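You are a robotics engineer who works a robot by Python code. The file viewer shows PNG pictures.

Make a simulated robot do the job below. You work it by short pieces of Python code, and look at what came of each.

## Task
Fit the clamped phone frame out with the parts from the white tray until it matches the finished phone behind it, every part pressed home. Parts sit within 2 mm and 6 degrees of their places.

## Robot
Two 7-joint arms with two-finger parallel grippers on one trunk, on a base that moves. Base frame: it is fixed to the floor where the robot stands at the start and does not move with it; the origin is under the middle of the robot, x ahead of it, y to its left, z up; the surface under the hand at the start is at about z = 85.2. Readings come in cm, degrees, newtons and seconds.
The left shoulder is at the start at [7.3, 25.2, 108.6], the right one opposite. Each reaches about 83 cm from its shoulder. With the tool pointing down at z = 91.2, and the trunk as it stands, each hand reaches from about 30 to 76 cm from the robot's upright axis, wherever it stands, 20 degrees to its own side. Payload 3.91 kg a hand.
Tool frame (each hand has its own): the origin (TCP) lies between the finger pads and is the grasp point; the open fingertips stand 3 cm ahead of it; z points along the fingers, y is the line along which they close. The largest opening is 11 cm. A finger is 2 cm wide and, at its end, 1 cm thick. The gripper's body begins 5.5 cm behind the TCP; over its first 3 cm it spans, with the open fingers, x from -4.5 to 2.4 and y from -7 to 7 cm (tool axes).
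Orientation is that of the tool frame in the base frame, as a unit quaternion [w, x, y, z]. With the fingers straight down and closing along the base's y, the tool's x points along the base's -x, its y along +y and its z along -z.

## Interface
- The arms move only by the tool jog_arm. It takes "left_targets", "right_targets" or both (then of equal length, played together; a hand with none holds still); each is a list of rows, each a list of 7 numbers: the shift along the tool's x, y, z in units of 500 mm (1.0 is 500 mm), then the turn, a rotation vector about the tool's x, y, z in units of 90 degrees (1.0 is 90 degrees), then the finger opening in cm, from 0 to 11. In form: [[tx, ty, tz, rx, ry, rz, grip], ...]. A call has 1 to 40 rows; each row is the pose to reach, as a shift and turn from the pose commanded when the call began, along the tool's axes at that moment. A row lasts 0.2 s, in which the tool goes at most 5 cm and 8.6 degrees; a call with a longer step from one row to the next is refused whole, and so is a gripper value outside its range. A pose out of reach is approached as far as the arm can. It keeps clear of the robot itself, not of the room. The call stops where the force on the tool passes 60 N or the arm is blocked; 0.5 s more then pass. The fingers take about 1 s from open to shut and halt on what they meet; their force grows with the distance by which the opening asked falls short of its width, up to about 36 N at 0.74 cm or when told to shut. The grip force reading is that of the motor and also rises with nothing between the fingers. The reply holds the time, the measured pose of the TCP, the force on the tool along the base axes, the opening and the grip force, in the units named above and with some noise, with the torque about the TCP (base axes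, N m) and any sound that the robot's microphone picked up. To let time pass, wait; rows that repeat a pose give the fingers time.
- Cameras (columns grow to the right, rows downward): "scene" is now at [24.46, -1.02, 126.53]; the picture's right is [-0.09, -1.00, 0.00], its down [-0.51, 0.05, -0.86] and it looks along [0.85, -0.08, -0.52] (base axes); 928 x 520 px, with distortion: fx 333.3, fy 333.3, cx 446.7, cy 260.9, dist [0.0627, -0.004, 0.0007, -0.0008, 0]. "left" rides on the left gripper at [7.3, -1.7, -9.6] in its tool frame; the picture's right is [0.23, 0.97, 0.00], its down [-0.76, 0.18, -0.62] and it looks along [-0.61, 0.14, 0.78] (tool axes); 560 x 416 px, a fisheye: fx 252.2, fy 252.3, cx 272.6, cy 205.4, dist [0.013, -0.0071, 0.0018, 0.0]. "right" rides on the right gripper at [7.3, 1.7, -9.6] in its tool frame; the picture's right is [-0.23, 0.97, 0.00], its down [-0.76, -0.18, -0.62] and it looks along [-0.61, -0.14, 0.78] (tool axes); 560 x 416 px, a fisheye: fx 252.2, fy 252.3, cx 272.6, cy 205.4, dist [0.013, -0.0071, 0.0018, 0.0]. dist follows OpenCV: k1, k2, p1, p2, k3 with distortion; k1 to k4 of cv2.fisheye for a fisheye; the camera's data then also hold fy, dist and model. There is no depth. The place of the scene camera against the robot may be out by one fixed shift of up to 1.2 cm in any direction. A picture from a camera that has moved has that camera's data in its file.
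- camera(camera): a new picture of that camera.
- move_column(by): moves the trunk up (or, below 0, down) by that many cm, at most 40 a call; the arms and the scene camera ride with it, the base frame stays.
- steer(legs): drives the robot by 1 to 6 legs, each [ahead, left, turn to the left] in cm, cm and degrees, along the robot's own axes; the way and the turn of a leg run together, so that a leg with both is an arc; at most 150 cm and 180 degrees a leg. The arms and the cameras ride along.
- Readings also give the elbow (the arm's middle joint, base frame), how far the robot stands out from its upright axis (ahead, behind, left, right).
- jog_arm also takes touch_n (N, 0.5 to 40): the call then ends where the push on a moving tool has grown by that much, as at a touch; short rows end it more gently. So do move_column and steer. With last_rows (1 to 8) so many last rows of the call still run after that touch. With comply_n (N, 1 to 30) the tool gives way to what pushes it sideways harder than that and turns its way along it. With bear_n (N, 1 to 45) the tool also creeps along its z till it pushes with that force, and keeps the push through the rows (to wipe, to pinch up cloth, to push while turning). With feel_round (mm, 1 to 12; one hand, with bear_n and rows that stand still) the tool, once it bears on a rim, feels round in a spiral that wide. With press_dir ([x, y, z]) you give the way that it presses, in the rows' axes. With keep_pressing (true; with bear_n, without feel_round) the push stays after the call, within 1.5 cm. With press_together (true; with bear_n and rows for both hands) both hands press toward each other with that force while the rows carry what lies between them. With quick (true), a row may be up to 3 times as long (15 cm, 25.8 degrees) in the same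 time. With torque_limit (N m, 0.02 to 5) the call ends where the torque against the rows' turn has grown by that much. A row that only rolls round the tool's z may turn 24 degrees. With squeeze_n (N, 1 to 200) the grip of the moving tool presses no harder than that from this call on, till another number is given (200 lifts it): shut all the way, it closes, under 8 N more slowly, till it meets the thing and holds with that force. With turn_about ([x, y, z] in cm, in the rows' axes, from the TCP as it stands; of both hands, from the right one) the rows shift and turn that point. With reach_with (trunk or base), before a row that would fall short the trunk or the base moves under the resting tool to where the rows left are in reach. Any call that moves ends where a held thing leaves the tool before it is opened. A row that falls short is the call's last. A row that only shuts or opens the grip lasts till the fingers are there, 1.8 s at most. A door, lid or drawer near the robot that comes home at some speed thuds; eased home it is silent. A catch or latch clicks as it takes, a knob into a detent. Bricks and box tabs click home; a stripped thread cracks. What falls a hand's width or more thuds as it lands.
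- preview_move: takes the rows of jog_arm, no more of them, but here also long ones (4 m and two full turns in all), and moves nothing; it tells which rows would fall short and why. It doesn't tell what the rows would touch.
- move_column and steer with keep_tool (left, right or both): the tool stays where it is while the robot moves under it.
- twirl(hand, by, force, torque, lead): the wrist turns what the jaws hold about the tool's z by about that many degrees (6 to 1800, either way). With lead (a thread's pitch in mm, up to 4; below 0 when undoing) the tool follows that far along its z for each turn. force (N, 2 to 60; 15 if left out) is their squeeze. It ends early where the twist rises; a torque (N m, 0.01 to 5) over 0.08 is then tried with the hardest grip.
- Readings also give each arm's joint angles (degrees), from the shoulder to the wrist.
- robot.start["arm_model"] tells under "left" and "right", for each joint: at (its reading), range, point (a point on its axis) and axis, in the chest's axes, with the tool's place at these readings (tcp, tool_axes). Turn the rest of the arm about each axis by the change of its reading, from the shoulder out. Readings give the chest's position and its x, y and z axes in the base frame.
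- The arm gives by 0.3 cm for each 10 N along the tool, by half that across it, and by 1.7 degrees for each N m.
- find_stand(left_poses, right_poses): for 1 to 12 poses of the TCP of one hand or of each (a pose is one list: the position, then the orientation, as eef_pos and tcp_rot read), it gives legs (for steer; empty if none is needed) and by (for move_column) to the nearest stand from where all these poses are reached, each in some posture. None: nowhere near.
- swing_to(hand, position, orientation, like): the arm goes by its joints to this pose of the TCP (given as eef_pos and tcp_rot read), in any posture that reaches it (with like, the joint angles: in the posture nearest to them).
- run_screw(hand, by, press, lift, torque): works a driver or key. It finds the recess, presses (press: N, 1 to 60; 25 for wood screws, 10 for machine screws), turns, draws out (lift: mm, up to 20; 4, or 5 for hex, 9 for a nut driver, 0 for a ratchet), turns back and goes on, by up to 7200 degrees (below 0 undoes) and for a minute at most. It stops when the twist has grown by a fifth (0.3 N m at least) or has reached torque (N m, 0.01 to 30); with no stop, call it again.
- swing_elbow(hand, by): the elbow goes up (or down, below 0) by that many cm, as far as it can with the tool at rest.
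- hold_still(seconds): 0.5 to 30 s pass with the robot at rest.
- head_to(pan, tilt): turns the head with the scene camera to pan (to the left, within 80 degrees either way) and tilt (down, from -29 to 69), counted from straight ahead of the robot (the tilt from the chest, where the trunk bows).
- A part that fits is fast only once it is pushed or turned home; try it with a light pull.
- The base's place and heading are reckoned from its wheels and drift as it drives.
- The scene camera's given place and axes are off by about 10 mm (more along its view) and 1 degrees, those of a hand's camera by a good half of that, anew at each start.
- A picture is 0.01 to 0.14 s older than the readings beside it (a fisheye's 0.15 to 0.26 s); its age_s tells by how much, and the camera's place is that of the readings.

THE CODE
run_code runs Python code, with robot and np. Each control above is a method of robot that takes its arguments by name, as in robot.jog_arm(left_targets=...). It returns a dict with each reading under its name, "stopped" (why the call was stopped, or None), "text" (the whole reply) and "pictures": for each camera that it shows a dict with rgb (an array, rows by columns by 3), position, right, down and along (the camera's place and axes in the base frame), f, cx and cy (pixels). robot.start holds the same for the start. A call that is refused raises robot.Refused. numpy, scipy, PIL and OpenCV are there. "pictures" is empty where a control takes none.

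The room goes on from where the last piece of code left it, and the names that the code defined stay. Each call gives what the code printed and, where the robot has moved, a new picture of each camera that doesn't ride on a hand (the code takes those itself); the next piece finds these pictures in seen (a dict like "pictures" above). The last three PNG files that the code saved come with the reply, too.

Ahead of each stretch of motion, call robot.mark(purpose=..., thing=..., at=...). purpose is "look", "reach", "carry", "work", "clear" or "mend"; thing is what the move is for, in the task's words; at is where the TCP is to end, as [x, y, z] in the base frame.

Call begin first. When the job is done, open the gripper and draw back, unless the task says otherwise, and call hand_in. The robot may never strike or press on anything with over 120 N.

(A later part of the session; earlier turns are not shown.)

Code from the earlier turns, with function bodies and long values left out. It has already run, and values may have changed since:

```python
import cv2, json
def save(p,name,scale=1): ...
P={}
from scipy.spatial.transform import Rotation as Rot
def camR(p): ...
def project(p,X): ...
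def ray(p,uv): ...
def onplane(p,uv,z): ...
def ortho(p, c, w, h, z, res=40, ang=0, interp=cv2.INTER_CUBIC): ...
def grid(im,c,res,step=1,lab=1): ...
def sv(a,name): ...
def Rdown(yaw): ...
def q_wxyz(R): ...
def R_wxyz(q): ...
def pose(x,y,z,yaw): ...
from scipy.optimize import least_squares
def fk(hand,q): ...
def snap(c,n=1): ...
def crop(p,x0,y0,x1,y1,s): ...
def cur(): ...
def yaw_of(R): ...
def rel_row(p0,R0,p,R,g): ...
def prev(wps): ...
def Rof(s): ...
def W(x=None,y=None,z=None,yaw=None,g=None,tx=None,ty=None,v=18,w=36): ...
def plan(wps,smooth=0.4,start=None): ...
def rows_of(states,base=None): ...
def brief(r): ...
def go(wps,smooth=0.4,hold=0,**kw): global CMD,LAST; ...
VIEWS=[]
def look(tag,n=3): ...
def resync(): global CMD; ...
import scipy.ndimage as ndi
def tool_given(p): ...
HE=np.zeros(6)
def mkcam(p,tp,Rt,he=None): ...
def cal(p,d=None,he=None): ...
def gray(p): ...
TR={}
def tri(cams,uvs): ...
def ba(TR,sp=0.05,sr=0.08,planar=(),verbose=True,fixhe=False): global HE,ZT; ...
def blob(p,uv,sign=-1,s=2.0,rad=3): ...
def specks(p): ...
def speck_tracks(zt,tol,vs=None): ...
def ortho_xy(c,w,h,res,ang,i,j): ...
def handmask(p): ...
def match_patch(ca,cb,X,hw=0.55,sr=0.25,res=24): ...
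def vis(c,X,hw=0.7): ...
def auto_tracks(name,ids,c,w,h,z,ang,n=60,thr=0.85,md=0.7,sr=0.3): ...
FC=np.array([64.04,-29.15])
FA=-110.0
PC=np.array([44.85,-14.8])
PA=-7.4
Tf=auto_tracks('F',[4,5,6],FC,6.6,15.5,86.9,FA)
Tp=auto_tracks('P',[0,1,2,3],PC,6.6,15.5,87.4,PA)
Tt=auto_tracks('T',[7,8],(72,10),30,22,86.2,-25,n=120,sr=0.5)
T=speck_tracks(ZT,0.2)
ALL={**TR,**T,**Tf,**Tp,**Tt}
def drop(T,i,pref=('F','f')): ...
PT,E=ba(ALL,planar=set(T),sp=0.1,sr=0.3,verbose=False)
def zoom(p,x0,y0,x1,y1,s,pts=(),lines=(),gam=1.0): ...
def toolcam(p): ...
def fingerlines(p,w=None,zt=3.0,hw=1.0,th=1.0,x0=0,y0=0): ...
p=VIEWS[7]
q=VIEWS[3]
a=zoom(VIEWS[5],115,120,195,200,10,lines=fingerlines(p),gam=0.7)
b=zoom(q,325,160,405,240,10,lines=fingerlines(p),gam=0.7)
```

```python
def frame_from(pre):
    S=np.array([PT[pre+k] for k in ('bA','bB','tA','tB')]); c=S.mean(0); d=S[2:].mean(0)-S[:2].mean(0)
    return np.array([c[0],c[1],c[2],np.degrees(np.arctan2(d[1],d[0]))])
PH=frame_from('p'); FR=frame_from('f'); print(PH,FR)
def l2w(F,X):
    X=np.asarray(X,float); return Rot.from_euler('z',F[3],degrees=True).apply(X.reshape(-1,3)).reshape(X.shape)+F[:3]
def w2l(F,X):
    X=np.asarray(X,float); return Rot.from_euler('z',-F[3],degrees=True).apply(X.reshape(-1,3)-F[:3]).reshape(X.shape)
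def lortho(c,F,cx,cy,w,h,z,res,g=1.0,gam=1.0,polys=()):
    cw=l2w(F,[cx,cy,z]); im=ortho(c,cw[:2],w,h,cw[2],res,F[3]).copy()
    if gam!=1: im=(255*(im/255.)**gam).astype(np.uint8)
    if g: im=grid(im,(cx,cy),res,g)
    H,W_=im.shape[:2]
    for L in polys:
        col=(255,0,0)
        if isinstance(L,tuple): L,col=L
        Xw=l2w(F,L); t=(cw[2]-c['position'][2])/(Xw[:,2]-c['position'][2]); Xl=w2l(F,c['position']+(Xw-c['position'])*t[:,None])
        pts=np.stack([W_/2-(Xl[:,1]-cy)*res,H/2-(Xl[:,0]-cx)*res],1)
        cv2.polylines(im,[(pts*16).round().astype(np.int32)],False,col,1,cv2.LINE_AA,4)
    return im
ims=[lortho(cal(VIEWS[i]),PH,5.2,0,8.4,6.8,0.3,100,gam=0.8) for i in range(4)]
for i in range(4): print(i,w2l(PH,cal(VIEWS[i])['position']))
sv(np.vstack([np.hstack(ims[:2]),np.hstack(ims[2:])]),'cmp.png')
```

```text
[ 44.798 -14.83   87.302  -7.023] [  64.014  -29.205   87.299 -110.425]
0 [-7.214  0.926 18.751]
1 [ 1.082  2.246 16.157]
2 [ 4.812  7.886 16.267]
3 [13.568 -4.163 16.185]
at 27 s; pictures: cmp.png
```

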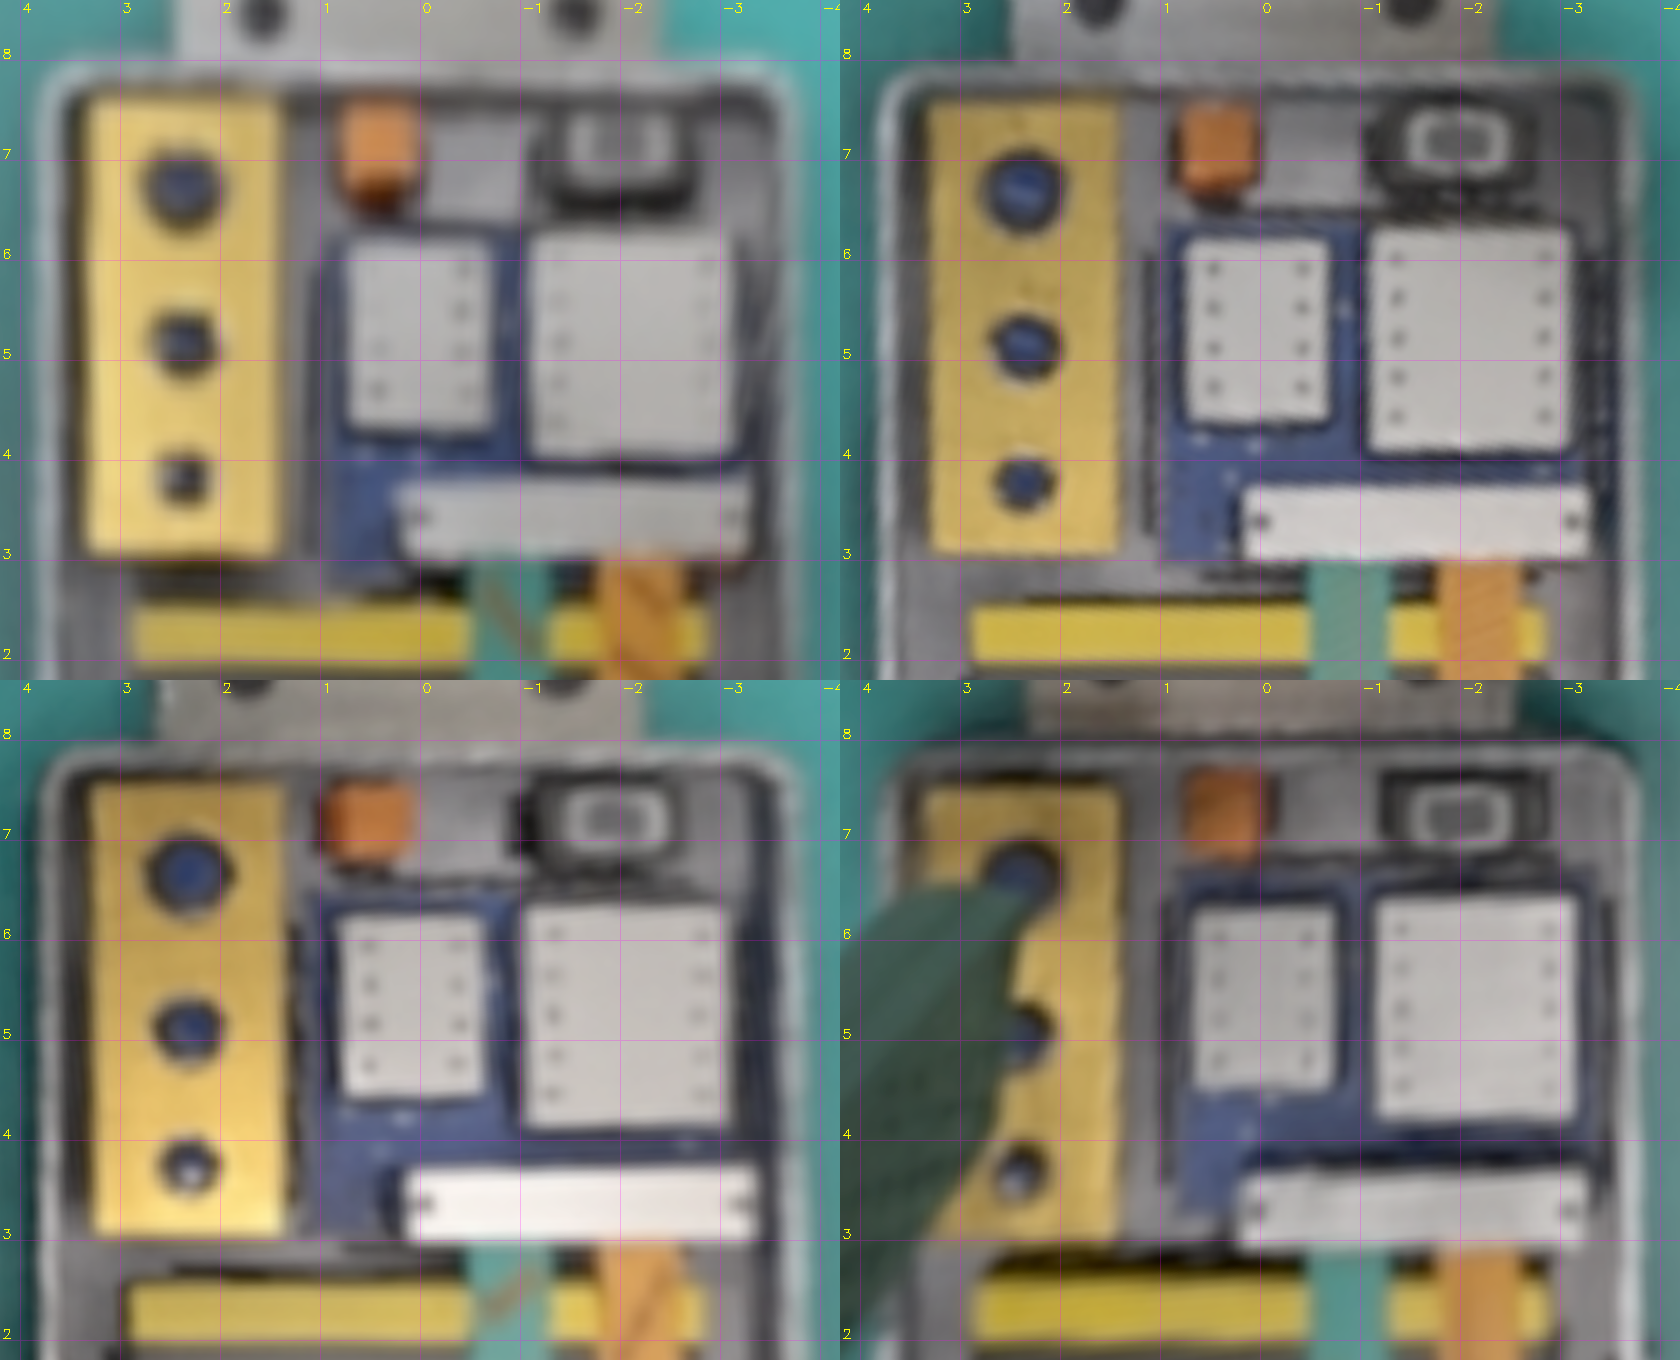

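```python
a=[lortho(cal(VIEWS[i]),PH,-2.6,0,8.4,11.6,0.3,70,gam=0.8) for i in (0,2)]
ps=P['s2']; 
a.append(lortho(cal(VIEWS[6]),FR,-2.6,0,8.4,11.6,-0.1,70,gam=1.0))
sv(np.hstack(a),'cmp.png')
b=[lortho(cal(VIEWS[i]),FR,5.2,0,8.4,6.8,-0.1,70) for i in (4,5,6)]
c=[lortho(cal(VIEWS[i]),FR,-0.8,-3.4,2.8,6.8,-0.1,70) for i in (3,4,5,6)]+[lortho(cal(VIEWS[i]),PH,-0.8,-3.4,2.8,6.8,0.3,70) for i in (0,1,2,3)]
c=np.hstack(c); b=np.hstack(b); c=np.pad(c,((0,0),(0,b.shape[1]-c.shape[1]),(0,0)))
sv(np.vstack([b,c]),'cmp2.png')
for i in range(4,7): print(i,w2l(FR,cal(VIEWS[i])['position']))
```

```text
4 [-4.566 -0.129 17.265]
5 [ 0.725 -4.269 15.159]
6 [-1.457 -6.343 15.178]
at 27 s; pictures: cmp.png, cmp2.png
```

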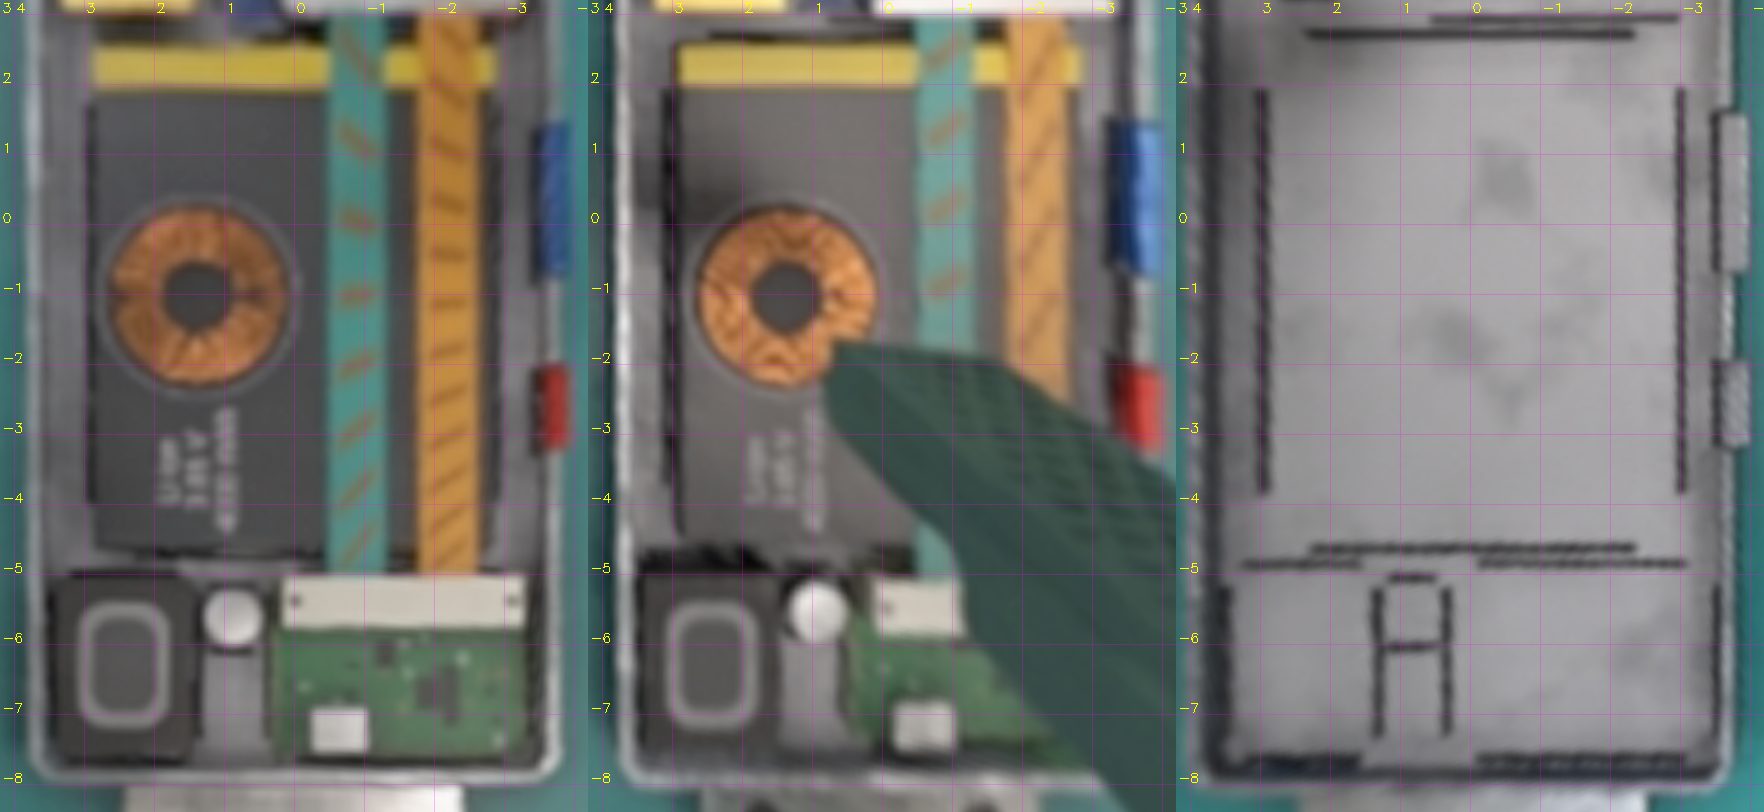

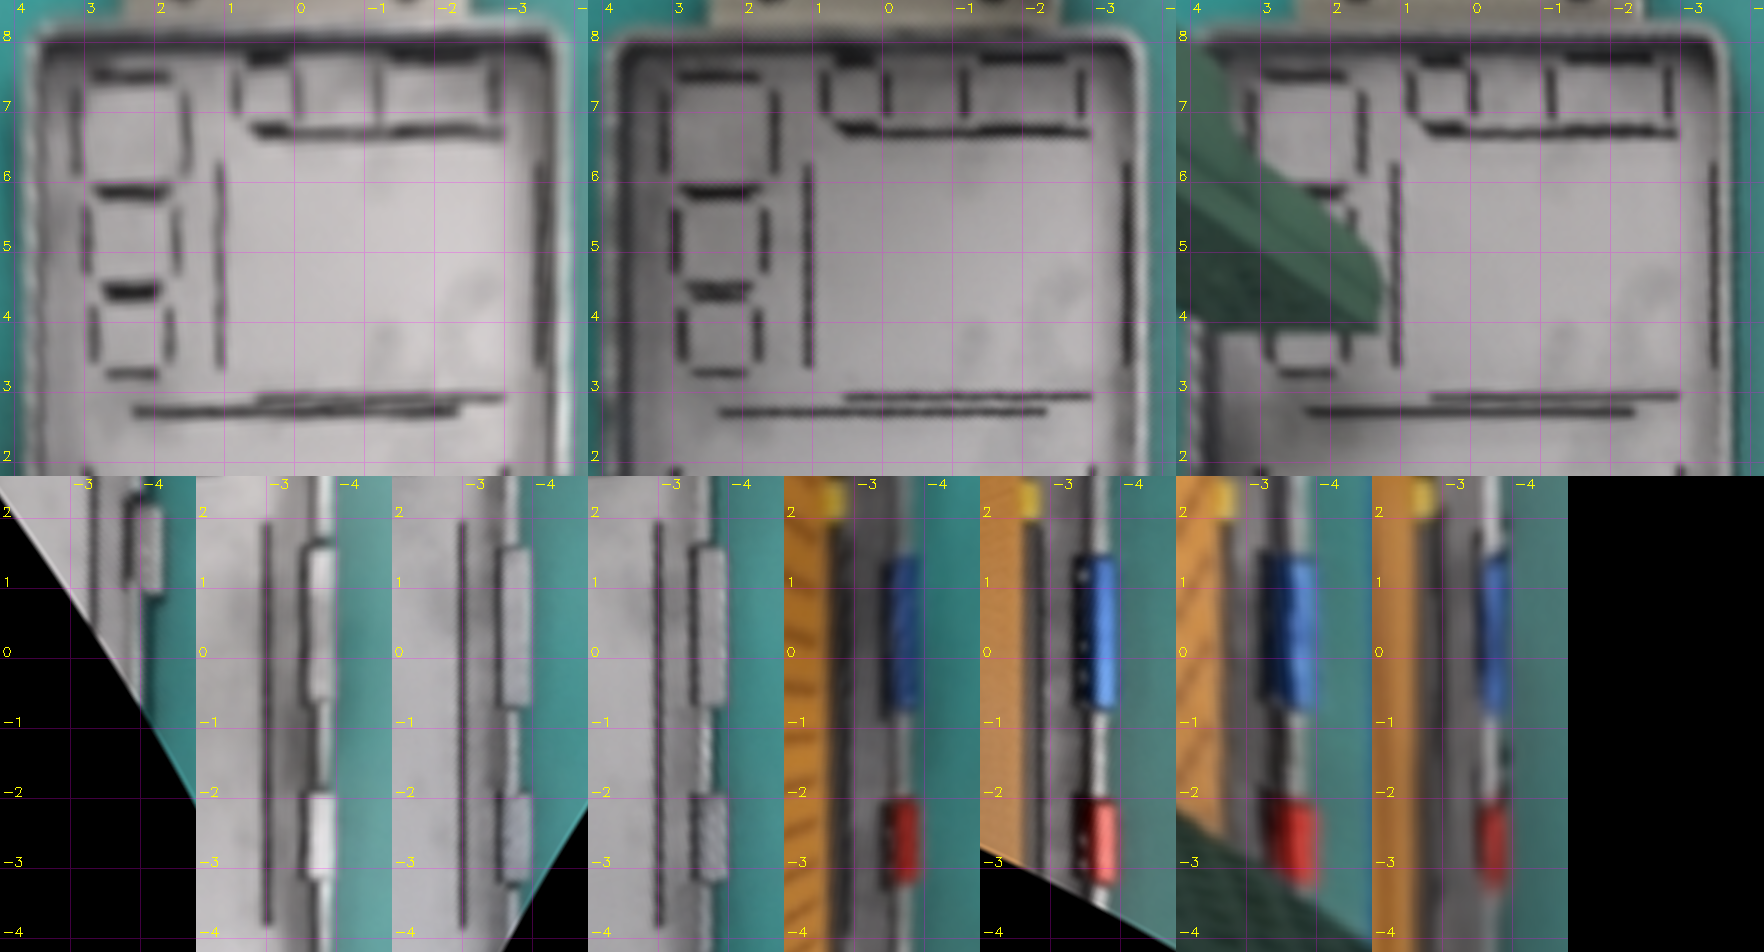

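```python
def getmask(c):
    V=VIEWS[c['id']]
    if 'mask' not in V: V['mask']=handmask(V)
    return V['mask']
def samp(c,Xw):
    uv=project(c,Xw).astype(np.float32); sh=uv.shape[:-1]
    u=uv.reshape(1,-1,2)
    if 'rgbf' not in c: c['rgbf']=c['rgb'].astype(np.float32)
    out=np.stack([ndi.map_coordinates(c['rgbf'][...,k],[u[0,:,1],u[0,:,0]],order=1,mode='nearest') for k in range(3)],-1)
    return out.reshape(sh+(3,)),uv
def outline(s):
    # s: dict kind, x,y,z,lx,ly,yaw -> list of (edge name, point, normal, tangent, half length)
    a=np.radians(s['yaw']); ex=np.array([np.cos(a),np.sin(a),0]); ey=np.array([-np.sin(a),np.cos(a),0]); c=np.array([s['x'],s['y'],s['z']]); out=[]
    if s.get('kind','r')=='c':
        n=12
        for k in range(n):
            t=2*np.pi*k/n; nn=np.cos(t)*ex+np.sin(t)*ey; out.append(('c%d'%k,c+nn*s['lx']/2,nn,np.cross([0,0,1],nn),min(0.1,s['lx']*0.08)))
    else:
        for nm,nn,tt,hn,ht in (('+x',ex,ey,s['lx']/2,s['ly']/2),('-x',-ex,ey,s['lx']/2,s['ly']/2),('+y',ey,ex,s['ly']/2,s['lx']/2),('-y',-ey,ex,s['ly']/2,s['lx']/2)):
            if nm in s.get('skip',()): continue
            L=max(ht-0.13,0.03); n=s['nseg'][nm[1]]
            for k in range(n):
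                out.append((nm,c+nn*hn+tt*(-L+(2*k+1)*L/n),nn,tt,L/n))
    return out
def edge_off(c,P0,nn,tt,hl,rng=0.2,first=0.5,usemask=True,chan=None):
    o=np.arange(-rng-0.04,rng+0.0401,0.01); t=np.linspace(-hl,hl,max(3,int(hl*30)))
    X=P0+o[:,None,None]*nn+t[None,:,None]*tt
    v,uv=samp(c,X)
    if usemask:
        u=uv[[0,-1]][:,[0,-1]].reshape(-1,2).round().astype(int)
        if u.min()<2 or u[:,0].max()>c['rgb'].shape[1]-3 or u[:,1].max()>c['rgb'].shape[0]-3: return None
        if c['model']=='fisheye' and usemask!='edge' and not getmask(c)[u[:,1],u[:,0]].all(): return None
    pr=v.mean(1)
    if chan is not None: pr=pr@np.array(chan,float)[:,None]
    g=ndi.gaussian_filter1d(pr,2.5,axis=0,order=1,mode='nearest'); m=np.linalg.norm(g,axis=1) if chan is None else np.clip(-g[:,0],0,None)
    pk=[i for i in range(4,len(o)-4) if m[i]>=m[i-1] and m[i]>m[i+1] and m[i]>first*m[4:-4].max()]
    if not pk or m[pk[0]]<0.5: return None
    i=pk[0]; d=0.5*(m[i-1]-m[i+1])/(m[i-1]-2*m[i]+m[i+1])
    return o[i]+d*0.01,m[i]
def fit(cams,s,free=('x','y','z','lx','ly','yaw'),F=None,rng=0.2,first=0.5,it=3,usemask=True,chan=None,quiet=False,name=''):
    s=dict(s); s.setdefault('yaw',0.); s.setdefault('ly',s['lx'])
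    s['nseg']={'x':int(np.clip(round(s['ly']/0.6),2 if s['ly']>0.6 else 1,8)),'y':int(np.clip(round(s['lx']/0.6),2 if s['lx']>0.6 else 1,8))}
    if s.get('kind')=='c': free=[k for k in free if k not in('ly','yaw')]
    F=np.zeros(4) if F is None else F; RF=Rot.from_euler('z',F[3],degrees=True)
    for n in range(it):
        obs=[]
        for c in cams:
            for k,(nm,P0,nn,tt,hl) in enumerate(outline(s)):
                e=edge_off(c,l2w(F,P0),RF.apply(nn),RF.apply(tt),hl,rng if n==0 else min(rng,0.13),first,usemask,chan)
                if e is None: continue
                obs.append((k,w2l(F,c['position']),P0+nn*e[0],c.get('id',-1),nm))
        if len(obs)<3: print(name,'no edges'); return s
        def res(x):
            s2=dict(s); s2.update(zip(free,x)); O=outline(s2); r=[]
            for k,cp,Q,_,_ in obs:
                Q2=cp+(Q-cp)*(s2['z']-cp[2])/(Q[2]-cp[2]); r.append((Q2-O[k][1])@O[k][2])
            return np.r_[r,[(x[i]-s[k])*(0.0003 if k=='yaw' else 0.01) for i,k in enumerate(free)]]
        sol=least_squares(res,[s[k] for k in free],loss='soft_l1',f_scale=0.015)
        s.update(zip(free,map(float,sol.x)))
    s['rms']=float(np.sqrt(np.mean(sol.fun[:len(obs)]**2))); s['n']=len(obs)
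    s['res']={}
    for o_,r_ in zip(obs,sol.fun): s['res'].setdefault((o_[3],o_[4] if o_[4][0]!='c' else 'c'),[]).append(r_)
    if not quiet: print('%-8s x %.3f y %.3f z %.3f lx %.3f ly %.3f yaw %.2f rms %.3f n %d'%(name,s['x'],s['y'],s['z'],s['lx'],s['ly'],s['yaw'],s['rms'],s['n']))
    return s
def poly(s,dz=0):
    a=np.radians(s.get('yaw',0)); ex=np.array([np.cos(a),np.sin(a),0]); ey=np.array([-np.sin(a),np.cos(a),0]); c=np.array([s['x'],s['y'],s['z']+dz])
    if s.get('kind')=='c': return np.array([c+s['lx']/2*(np.cos(t)*ex+np.sin(t)*ey) for t in np.linspace(0,2*np.pi,25)])
    return np.array([c+i*s['lx']/2*ex+j*s['ly']/2*ey for i,j in ((1,1),(1,-1),(-1,-1),(-1,1),(1,1))])
def S(x,y,z,lx,ly=None,yaw=0.,**k): return dict(x=x,y=y,z=z,lx=lx,ly=lx if ly is None else ly,yaw=yaw,**k)
pc=[cal(VIEWS[i]) for i in range(4)]
init=dict(cover=S(5.3,2.37,0.37,4.5,1.9),orange=S(7.17,0.42,0.2,0.8,0.78),earring=S(7.2,-1.97,0.2,0.7,1.0),shS=S(5.32,0.02,0.15,1.85,1.43),shL=S(5.22,-2.08,0.15,2.25,2.02),
 brG=S(3.37,-1.56,0.42,0.75,3.45),brW=S(-5.4,-1.56,0.42,0.75,3.45),stripe=S(2.27,0.0,0.2,0.55,5.7),coil=S(-1.02,1.37,0.3,2.55,kind='c'),coilin=S(-1.02,1.37,0.3,1.0,kind='c'),vib=S(-5.6,0.9,0.2,0.82,kind='c'),
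 spkring=S(-6.3,2.42,0.2,1.8,1.27),usb=S(-7.22,-0.62,0.1,0.65,0.8),teal=S(-1.5,-0.9,0.35,6,0.82,skip=('+x','-x')),orflex=S(-1.5,-2.18,0.35,6,0.85,skip=('+x','-x')),
 h1=S(6.68,2.37,0.4,0.85,kind='c'),h2=S(5.1,2.37,0.4,0.72,kind='c'),h3=S(3.77,2.37,0.4,0.6,kind='c'))
REF={}
for k,s in init.items():
    fr=('y','z','ly') if k in('teal','orflex') else ('x','y','z','lx','ly')
    REF[k]=fit(pc,s,free=fr,F=PH,name=k,rng=0.15,first=0.9 if k in('earring','spkring','h1','h2','h3','teal','orflex') else 0.5)
```

```text
cover    x 5.295 y 2.364 z 0.351 lx 4.481 ly 1.849 yaw 0.00 rms 0.024 n 78
orange   x 7.202 y 0.405 z 0.237 lx 0.750 ly 0.665 yaw 0.00 rms 0.045 n 32
earring  x 7.207 y -1.999 z 0.228 lx 0.669 ly 1.005 yaw 0.00 rms 0.038 n 32
shS      x 5.346 y 0.003 z 0.157 lx 1.804 ly 1.406 yaw 0.00 rms 0.012 n 40
shL      x 5.248 y -2.135 z 0.164 lx 2.209 ly 2.011 yaw 0.00 rms 0.018 n 56
brG      x 3.358 y -1.539 z 0.386 lx 0.726 ly 3.444 yaw 0.00 rms 0.019 n 64
brW      x -5.476 y -1.436 z 1.187 lx 0.687 ly 3.300 yaw 0.00 rms 0.006 n 16
stripe   x 2.266 y 0.005 z 0.246 lx 0.564 ly 5.722 yaw 0.00 rms 0.026 n 71
coil     x -1.040 y 1.378 z 0.358 lx 2.410 ly 2.550 yaw 0.00 rms 0.031 n 40
coilin   x -1.032 y 1.386 z 0.346 lx 1.048 ly 1.000 yaw 0.00 rms 0.029 n 40
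vib      x -5.609 y 0.877 z 0.199 lx 0.795 ly 0.820 yaw 0.00 rms 0.011 n 24
spkring  x -6.292 y 2.439 z 0.307 lx 1.765 ly 1.273 yaw 0.00 rms 0.011 n 20
usb      x -7.235 y -0.645 z 0.212 lx 0.638 ly 0.788 yaw 0.00 rms 0.010 n 12
teal     x -1.500 y -0.889 z 0.342 lx 6.000 ly 0.803 yaw 0.00 rms 0.015 n 45
orflex   x -1.500 y -2.189 z 0.332 lx 6.000 ly 0.833 yaw 0.00 rms 0.013 n 50
h1       x 6.651 y 2.362 z 0.378 lx 0.839 ly 0.850 yaw 0.00 rms 0.027 n 38
h2       x 5.094 y 2.341 z 0.412 lx 0.681 ly 0.720 yaw 0.00 rms 0.024 n 36
h3       x 3.731 y 2.355 z 0.433 lx 0.574 ly 0.600 yaw 0.00 rms 0.022 n 39
at 27 s; pictures: none, as the robot has not moved
```

```python
def prof(c,F,axis,pos,rng_along,z,half=0.35):
    o=np.arange(-half,half+1e-6,0.01); t=np.linspace(*rng_along,25)
    X=np.zeros((len(o),len(t),3)); X[...,2]=z
    X[...,axis]=pos+o[:,None]; X[...,1-axis]=t[None,:]
    v,uv=samp(c,l2w(F,X)); u=uv[[0,-1]][:,[0,12,-1]].reshape(-1,2).round().astype(int)
    if u.min()<2 or u[:,0].max()>557 or u[:,1].max()>413 or not getmask(c)[u[:,1],u[:,0]].all(): return None
    return pos+o,v.mean((1,2))
def ribmeas(c,F,axis,pos,ra,z=-0.1,half=0.25):
    r=prof(c,F,axis,pos,ra,z,half)
    if r is None: return None
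    o,v=r; bg=np.interp(o,[o[1],o[-2]],[v[:3].mean(),v[-3:].mean()]); d=1-v/bg
    w=np.clip(d-0.3*d.max(),0,None); cen=(w*o).sum()/w.sum()
    cp=w2l(F,c['position']); return cen,d.sum()*0.01,d.max(),(pos-cp[axis])/(cp[2]-z)
fc={i:cal(VIEWS[i]) for i in (4,5,6)}
ribs=dict(batL=(1,2.97,(-3,1)),batR=(1,-2.97,(-1.8,-0.8)),batT=(0,2.7,(1.0,2.0)),batB=(0,-4.63,(0.3,1.2)),mbL=(1,1.05,(3.6,5.9)),mbB=(0,2.93,(-2.8,-2.45)),mbT=(0,6.7,(-1.0,-0.3)),
 c1L=(1,3.1,(6.3,7.1)),c1R=(1,1.55,(6.3,7.1)),c1T=(0,7.5,(2,2.7)),c12=(0,5.85,(2.1,2.6)),c2L=(1,2.97,(4.85,5.45)),c2R=(1,1.67,(4.85,5.45)),c23=(0,4.43,(2.15,2.5)),c3L=(1,2.87,(3.6,4.05)),c3R=(1,1.77,(3.6,4.05)),c3B=(0,3.27,(2.15,2.5)),
 oL=(1,0.83,(7.05,7.4)),oR=(1,-0.03,(7.05,7.4)),eL=(1,-1.2,(7.05,7.4)),eR=(1,-2.85,(7.05,7.4)),
 vL=(1,1.4,(-5.8,-5.35)),vR=(1,0.42,(-5.8,-5.35)),vT=(0,-5.07,(0.7,1.1)),vB=(0,-6.05,(0.75,1.05)),spR=(1,1.4,(-7.1,-6.4)),sbL=(1,0.42,(-7.1,-6.4)),spT=(0,-4.87,(2.6,3.1)),sbT=(0,-4.87,(-2.85,-2.5)))
for k,(ax,pos,ra) in ribs.items():
    m=[ribmeas(c,FR,ax,pos,ra) for c in fc.values()]
    print('%-5s'%k,' | '.join('   ---   ' if a is None else 'c %.3f w %.3f pk %.2f t %.2f'%a for a in m))
import matplotlib; matplotlib.use('Agg'); import matplotlib.pyplot as plt
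fig,ax=plt.subplots(2,2,figsize=(15,8))
for a,(axis,pos,ra) in zip(ax.ravel(),[(1,3.6,(-3,0)),(1,-3.6,(2.0,2.6)),(0,7.9,(-0.9,-0.3)),(0,-7.9,(0.5,1.3))]):
    for i,c in fc.items():
        r=prof(c,FR,axis,pos,ra,0.3,0.6)
        if r is not None: cp=w2l(FR,c['position']); a.plot(*r,label='%d t=%.2f'%(i,(pos-cp[axis])/(cp[2]-0.3)))
    a.legend(); a.grid()
plt.tight_layout(); plt.savefig('pl.png',dpi=90); plt.close()
```

```text
batL  c 2.953 w 0.071 pk 0.41 t 0.18 | c 2.956 w 0.100 pk 0.50 t 0.47 | c 2.968 w 0.106 pk 0.47 t 0.61
batR  c -3.016 w 0.068 pk 0.45 t -0.16 | c -3.005 w 0.065 pk 0.47 t 0.09 | c -3.010 w 0.069 pk 0.47 t 0.22
batT  c 2.711 w 0.109 pk 0.52 t 0.42 | c 2.712 w 0.081 pk 0.46 t 0.13 | c 2.713 w 0.103 pk 0.53 t 0.27
batB  c -4.639 w 0.065 pk 0.39 t -0.00 | c -4.642 w 0.097 pk 0.55 t -0.35 | c -4.638 w 0.086 pk 0.47 t -0.21
mbL   c 1.061 w 0.063 pk 0.32 t 0.07 | c 1.061 w 0.087 pk 0.47 t 0.35 |    ---   
mbB   c 2.920 w 0.075 pk 0.39 t 0.43 | c 2.944 w 0.072 pk 0.46 t 0.14 | c 2.946 w 0.072 pk 0.42 t 0.29
mbT   c 6.687 w 0.094 pk 0.40 t 0.65 | c 6.698 w 0.093 pk 0.49 t 0.39 | c 6.693 w 0.096 pk 0.52 t 0.53
c1L   c 3.123 w 0.075 pk 0.35 t 0.19 | c 3.121 w 0.093 pk 0.44 t 0.48 |    ---   
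c1R   c 1.542 w 0.070 pk 0.34 t 0.10 | c 1.538 w 0.094 pk 0.47 t 0.38 |    ---   
c1T   c 7.497 w 0.103 pk 0.46 t 0.69 | c 7.511 w 0.102 pk 0.50 t 0.44 |    ---   
c12   c 5.857 w 0.161 pk 0.65 t 0.60 | c 5.849 w 0.168 pk 0.72 t 0.34 |    ---   
c2L   c 2.970 w 0.074 pk 0.36 t 0.18 | c 2.959 w 0.107 pk 0.52 t 0.47 |    ---   
c2R   c 1.686 w 0.069 pk 0.36 t 0.10 | c 1.681 w 0.091 pk 0.48 t 0.39 |    ---   
c23   c 4.428 w 0.190 pk 0.76 t 0.52 | c 4.430 w 0.175 pk 0.61 t 0.24 |    ---   
c3L   c 2.861 w 0.077 pk 0.37 t 0.17 | c 2.863 w 0.105 pk 0.52 t 0.47 |    ---   
c3R   c 1.782 w 0.072 pk 0.36 t 0.11 | c 1.778 w 0.092 pk 0.48 t 0.40 |    ---   
c3B   c 3.268 w 0.081 pk 0.39 t 0.45 | c 3.280 w 0.074 pk 0.43 t 0.17 |    ---   
oL    c 0.825 w 0.070 pk 0.36 t 0.06 | c 0.818 w 0.100 pk 0.50 t 0.33 | c 0.840 w 0.104 pk 0.49 t 0.47
oR    c -0.046 w 0.062 pk 0.31 t 0.01 | c -0.056 w 0.081 pk 0.44 t 0.28 | c -0.038 w 0.094 pk 0.52 t 0.41
eL    c -1.198 w 0.061 pk 0.31 t -0.06 | c -1.171 w 0.088 pk 0.49 t 0.20 | c -1.154 w 0.092 pk 0.50 t 0.34
eR    c -2.856 w 0.077 pk 0.35 t -0.16 | c -2.829 w 0.065 pk 0.44 t 0.09 | c -2.824 w 0.072 pk 0.45 t 0.23
vL    c 1.327 w 0.070 pk 0.43 t 0.09 | c 1.329 w 0.095 pk 0.55 t 0.37 | c 1.335 w 0.105 pk 0.53 t 0.51
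vR    c 0.357 w 0.071 pk 0.45 t 0.03 | c 0.348 w 0.086 pk 0.54 t 0.31 | c 0.342 w 0.086 pk 0.49 t 0.44
vT    c -5.061 w 0.066 pk 0.42 t -0.03 | c -5.055 w 0.084 pk 0.49 t -0.38 | c -5.052 w 0.086 pk 0.47 t -0.24
vB    c -6.029 w 0.064 pk 0.42 t -0.09 | c -6.039 w 0.109 pk 0.57 t -0.44 | c -6.041 w 0.095 pk 0.49 t -0.30
spR      ---    | c 1.316 w 0.079 pk 0.49 t 0.37 | c 1.316 w 0.076 pk 0.42 t 0.51
sbL      ---    | c 0.346 w 0.079 pk 0.49 t 0.31 | c 0.337 w 0.075 pk 0.44 t 0.44
spT   c -4.863 w 0.069 pk 0.40 t -0.02 | c -4.858 w 0.088 pk 0.48 t -0.37 | c -4.861 w 0.081 pk 0.41 t -0.22
sbT   c -4.856 w 0.064 pk 0.43 t -0.02 | c -4.840 w 0.078 pk 0.48 t -0.37 | c -4.843 w 0.075 pk 0.46 t -0.22
Traceback (most recent call last):
  File "code28", line 23, in <module>
    import matplotlib; matplotlib.use('Agg'); import matplotlib.pyplot as plt
    ^^^^^^^^^^^^^^^^^
ModuleNotFoundError: No module named 'matplotlib'
at 27 s; pictures: none, as the robot has not moved
```

```python
for (axis,pos,ra) in [(1,3.6,(-3,0)),(1,-3.6,(2.0,2.6)),(0,7.9,(-0.9,-0.3)),(0,-7.9,(0.5,1.3))]:
    print('wall',axis,pos)
    for i,c in fc.items():
        r=prof(c,FR,axis,pos,ra,0.3,0.5)
        if r is not None:
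            cp=w2l(FR,c['position']); o,v=r; g=np.gradient(ndi.gaussian_filter1d(v,1.5))
            pk=[(round(o[k],2),round(g[k],1)) for k in range(2,len(o)-2) if abs(g[k])>0.8 and abs(g[k])>=abs(g[k-1]) and abs(g[k])>abs(g[k+1])]
            print('  ',i,'t %.2f'%((pos-cp[axis])/(cp[2]-0.3)),[(float(a),float(b)) for a,b in pk])
TF=np.array([72.,10.,86.2,-115.])   # tray frame: x toward phone-top direction
a=lortho(cal(VIEWS[7]),TF,0,0,23,31,0,36,g=2); b=lortho(cal(VIEWS[8]),TF,0,0,23,31,0,36,g=2)
sv(np.hstack([a,b]),'cmp.png')
```

```text
wall 1 3.6
   4 t 0.22 [(3.14, -0.800000011920929), (3.45, -2.0), (3.59, 2.799999952316284), (3.76, -3.200000047683716)]
   5 t 0.53 [(3.35, -3.5999999046325684), (3.57, 4.599999904632568), (3.75, -2.700000047683716)]
   6 t 0.67 [(3.3, -2.5999999046325684), (3.57, 2.9000000953674316), (3.8, -1.100000023841858)]
wall 1 -3.6
   4 t -0.20 [(-3.83, 5.5), (-3.67, -7.800000190734863), (-3.52, 3.0), (-3.15, 1.399999976158142)]
   5 t 0.05 [(-3.8, 5.199999809265137), (-3.64, -5.599999904632568), (-3.33, 2.4000000953674316)]
   6 t 0.18 [(-3.93, -2.5), (-3.8, 6.400000095367432), (-3.63, -2.5), (-3.25, 1.399999976158142)]
wall 0 7.9
   4 t 0.73 [(7.52, -4.400000095367432), (7.83, 4.0)]
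   5 t 0.48 [(7.62, -1.7999999523162842), (8.02, 2.700000047683716)]
   6 t 0.63 [(7.56, -3.299999952316284), (7.86, 3.299999952316284)]
wall 0 -7.9
   5 t -0.58 [(-8.33, 1.0), (-8.0, -2.4000000953674316), (-7.8, -5.900000095367432), (-7.51, 2.700000047683716)]
   6 t -0.43 [(-8.35, 1.0), (-7.96, -1.5), (-7.79, -2.5), (-7.58, 3.200000047683716)]
at 27 s; pictures: cmp.png
```

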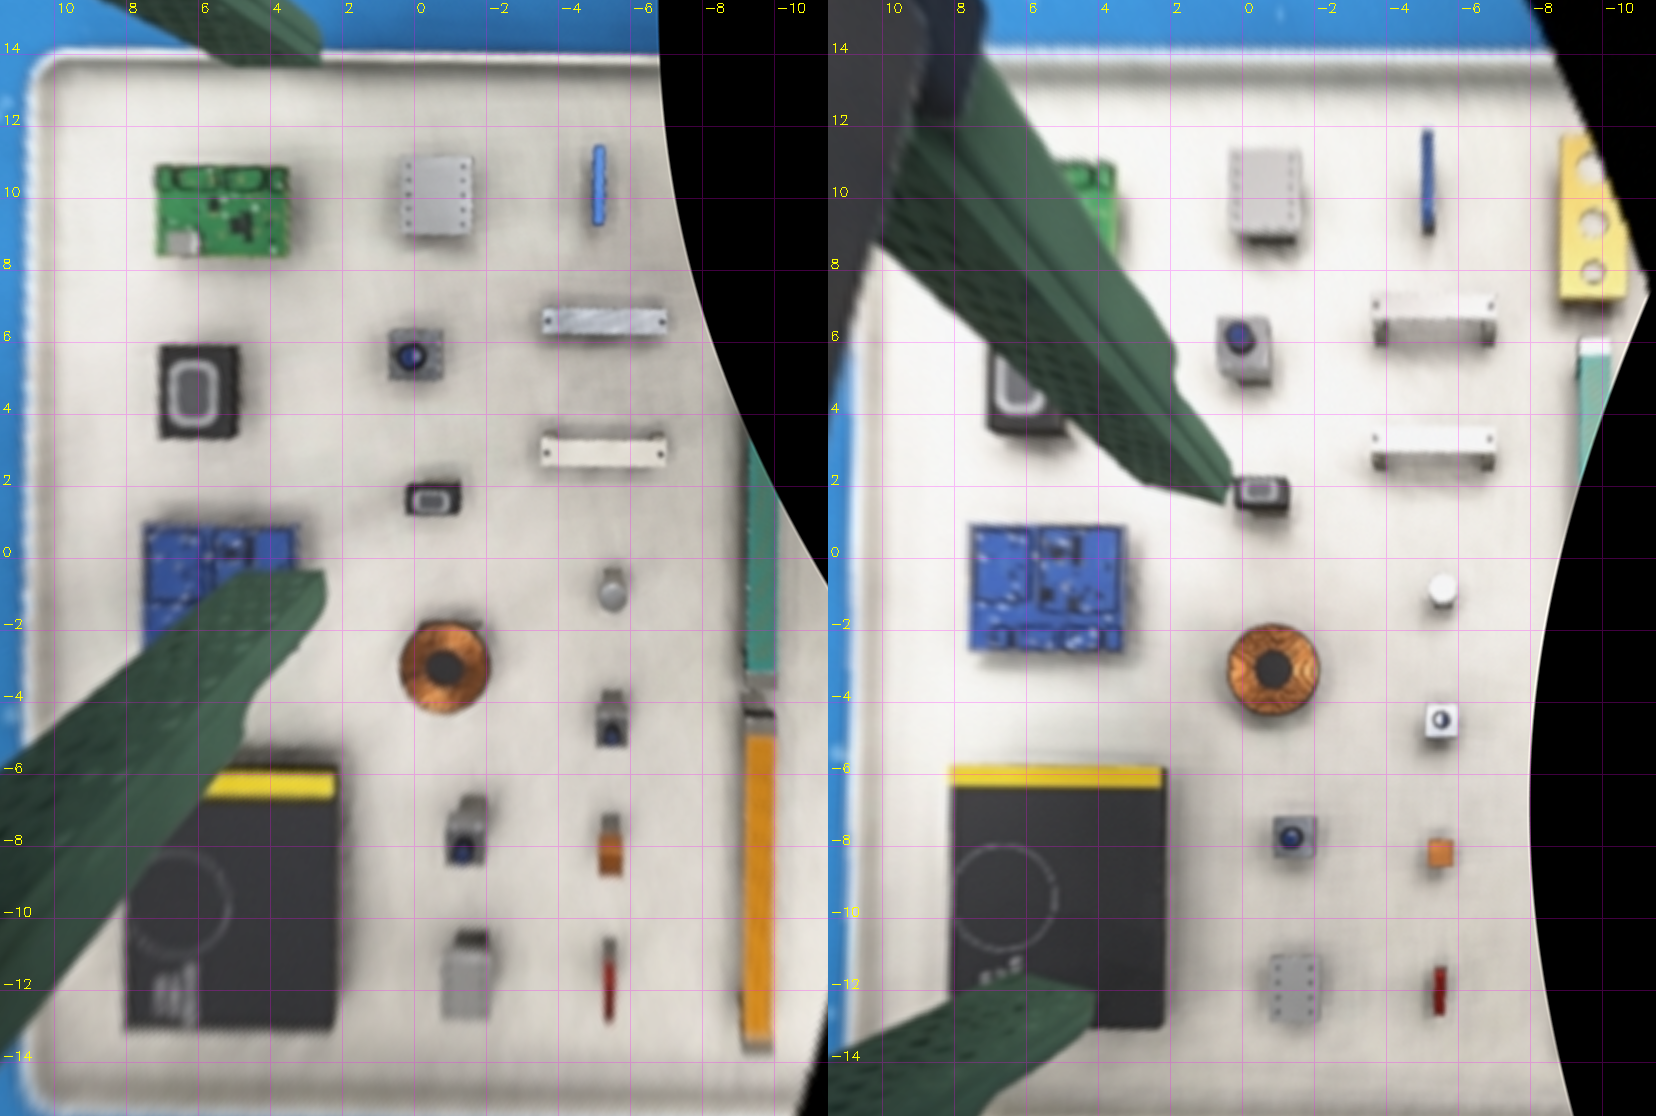

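```python
tc=[cal(VIEWS[i]) for i in (7,8)]
s=fit(tc,S(-0.83,5.45,-0.05,3.55,4.3),F=TF,name='mb')
Xw=l2w(TF,[s['x'],s['y'],s['z']]); print(Xw)
robot.mark(purpose="reach",thing="blue main board",at=[float(Xw[0]),float(Xw[1]),float(Xw[2]+2.9)])
go([W(Xw[0],Xw[1],Xw[2]+3+1.3,-25,g=4.8,v=10,w=25)])
p=look('tr'); save(p,'v.png',3)
```

```text
mb       x -0.791 y 5.476 z 0.043 lx 3.410 ly 4.113 yaw 0.28 rms 0.042 n 36
[77.297  8.403 86.243]
t 28.5 pos [77.36, 8.44, 90.55] yaw -25.18 F [0.0, 0.9, -0.5] M [-0.01, 0.03, -0.01] w 4.79 gf 0.2 elb z 109.31 q [113.8, 105.3, -82.4, 97.4, 92.0, -90.4, 22.2]
   stopped: None {"left joints allow a turn about the tool's z of": [190.0, -150.0]}
at 28 s; pictures: scene, v.png
```

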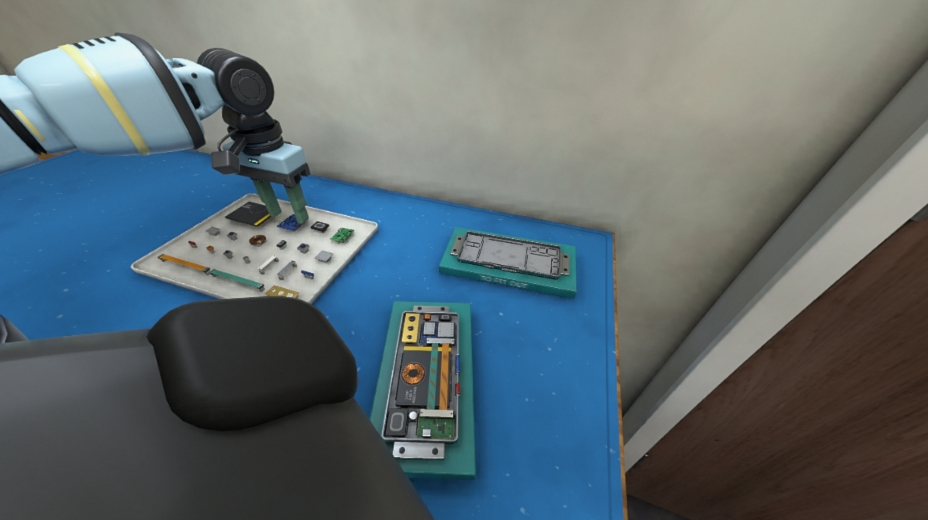

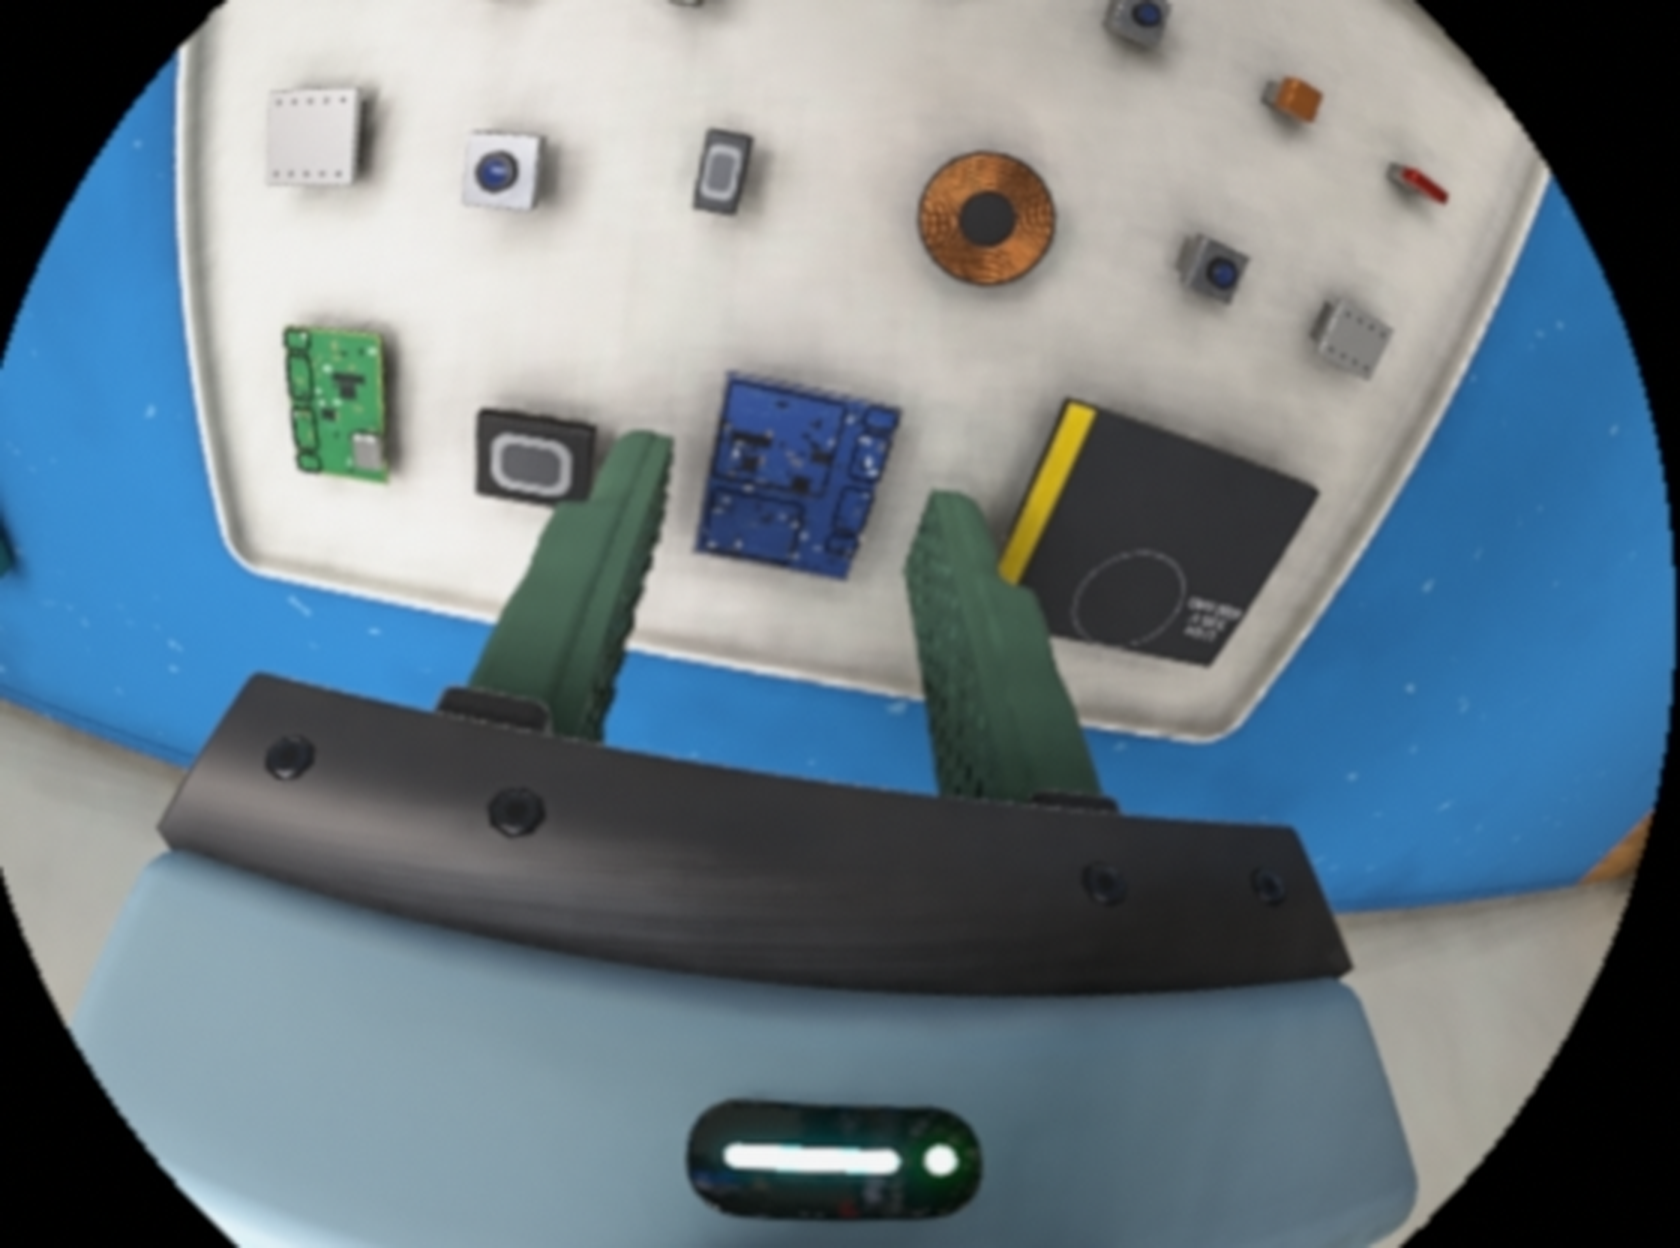

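```python
T=speck_tracks(ZT,0.25)
Tt=auto_tracks('T',[9,7,8],(72,10),30,22,86.3,-25,n=200,sr=0.5,thr=0.85,md=0.5)
print(len(Tt))
ALL={**TR,**T,**Tf,**Tp,**Tt}
PT,E=ba(ALL,planar=set(T),sp=0.08,sr=0.3)
def showmap(c,keys,name,s=3):
    im=zoom(c,0,0,560,300,s,pts=[project(c,PT[k]) for k in keys])
    for k in keys:
        u=project(c,PT[k]); cv2.putText(im,'%.2f'%(PT[k][2]-86),(int(u[0]*s)+4,int(u[1]*s)),0,0.4,(255,0,255),1,cv2.LINE_AA)
    sv(im,name)
showmap(cal(VIEWS[9]),list(Tt)+[k for k in T if 9 in T[k]],'v.png')
print([(k,sorted(Tt[k]),round(max(E[(k,i)] for i in Tt[k]),2)) for k in Tt if max(E[(k,i)] for i in Tt[k])>0.35])
```

```text
79
HE [ 0.127  0.442  0.    -0.27  -0.186  0.02 ] sd [0.043 0.042 0.001 0.101 0.107 0.13 ] ZT 85.03499704420005 med err 0.09740680442666588 n 601
  view 0 67 [ 0.015 -0.002  0.049  0.075 -0.023  0.283] err 0.11
  view 1 68 [-0.122  0.073 -0.075  0.036 -0.032  0.08 ] err 0.11
  view 2 72 [ 0.03   0.006 -0.009 -0.009  0.075  0.367] err 0.10
  view 3 50 [-0.168  0.059 -0.046 -0.094 -0.048  0.544] err 0.12
  view 4 46 [ 0.172 -0.002  0.192 -0.116 -0.04   0.097] err 0.09
  view 5 41 [ 0.033  0.11  -0.099 -0.109 -0.041 -0.658] err 0.09
  view 6 50 [ 0.022 -0.127 -0.125 -0.104  0.126 -1.026] err 0.09
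  view 7 69 [ 0.048 -0.115  0.024 -0.153  0.193 -0.063] err 0.11
  view 8 49 [-0.033 -0.005  0.052  0.041 -0.027  0.194] err 0.08
  view 9 89 [ 0.004  0.003  0.038  0.065 -0.114  0.161] err 0.09
[('T2', [7, 8, 9], np.float64(0.58)), ('T3', [7, 9], np.float64(0.57)), ('T11', [7, 8, 9], np.float64(0.7)), ('T30', [7, 8, 9], np.float64(4.15)), ('T33', [7, 8, 9], np.float64(1.61)), ('T34', [7, 9], np.float64(0.4)), ('T37', [7, 9], np.float64(0.37)), ('T39', [7, 9], np.float64(1.5)), ('T46', [7, 8, 9], np.float64(0.41)), ('T52', [7, 9], np.float64(1.21)), ('T57', [7, 9], np.float64(3.29)), ('T60', [7, 9], np.float64(0.46)), ('T63', [7, 9], np.float64(0.42)), ('T64', [7, 9], np.float64(2.3)), ('T71', [7, 8, 9], np.float64(0.37)), ('T73', [8, 9], np.float64(0.88)), ('T74', [8, 9], np.float64(0.41))]
at 28 s; pictures: v.png
```

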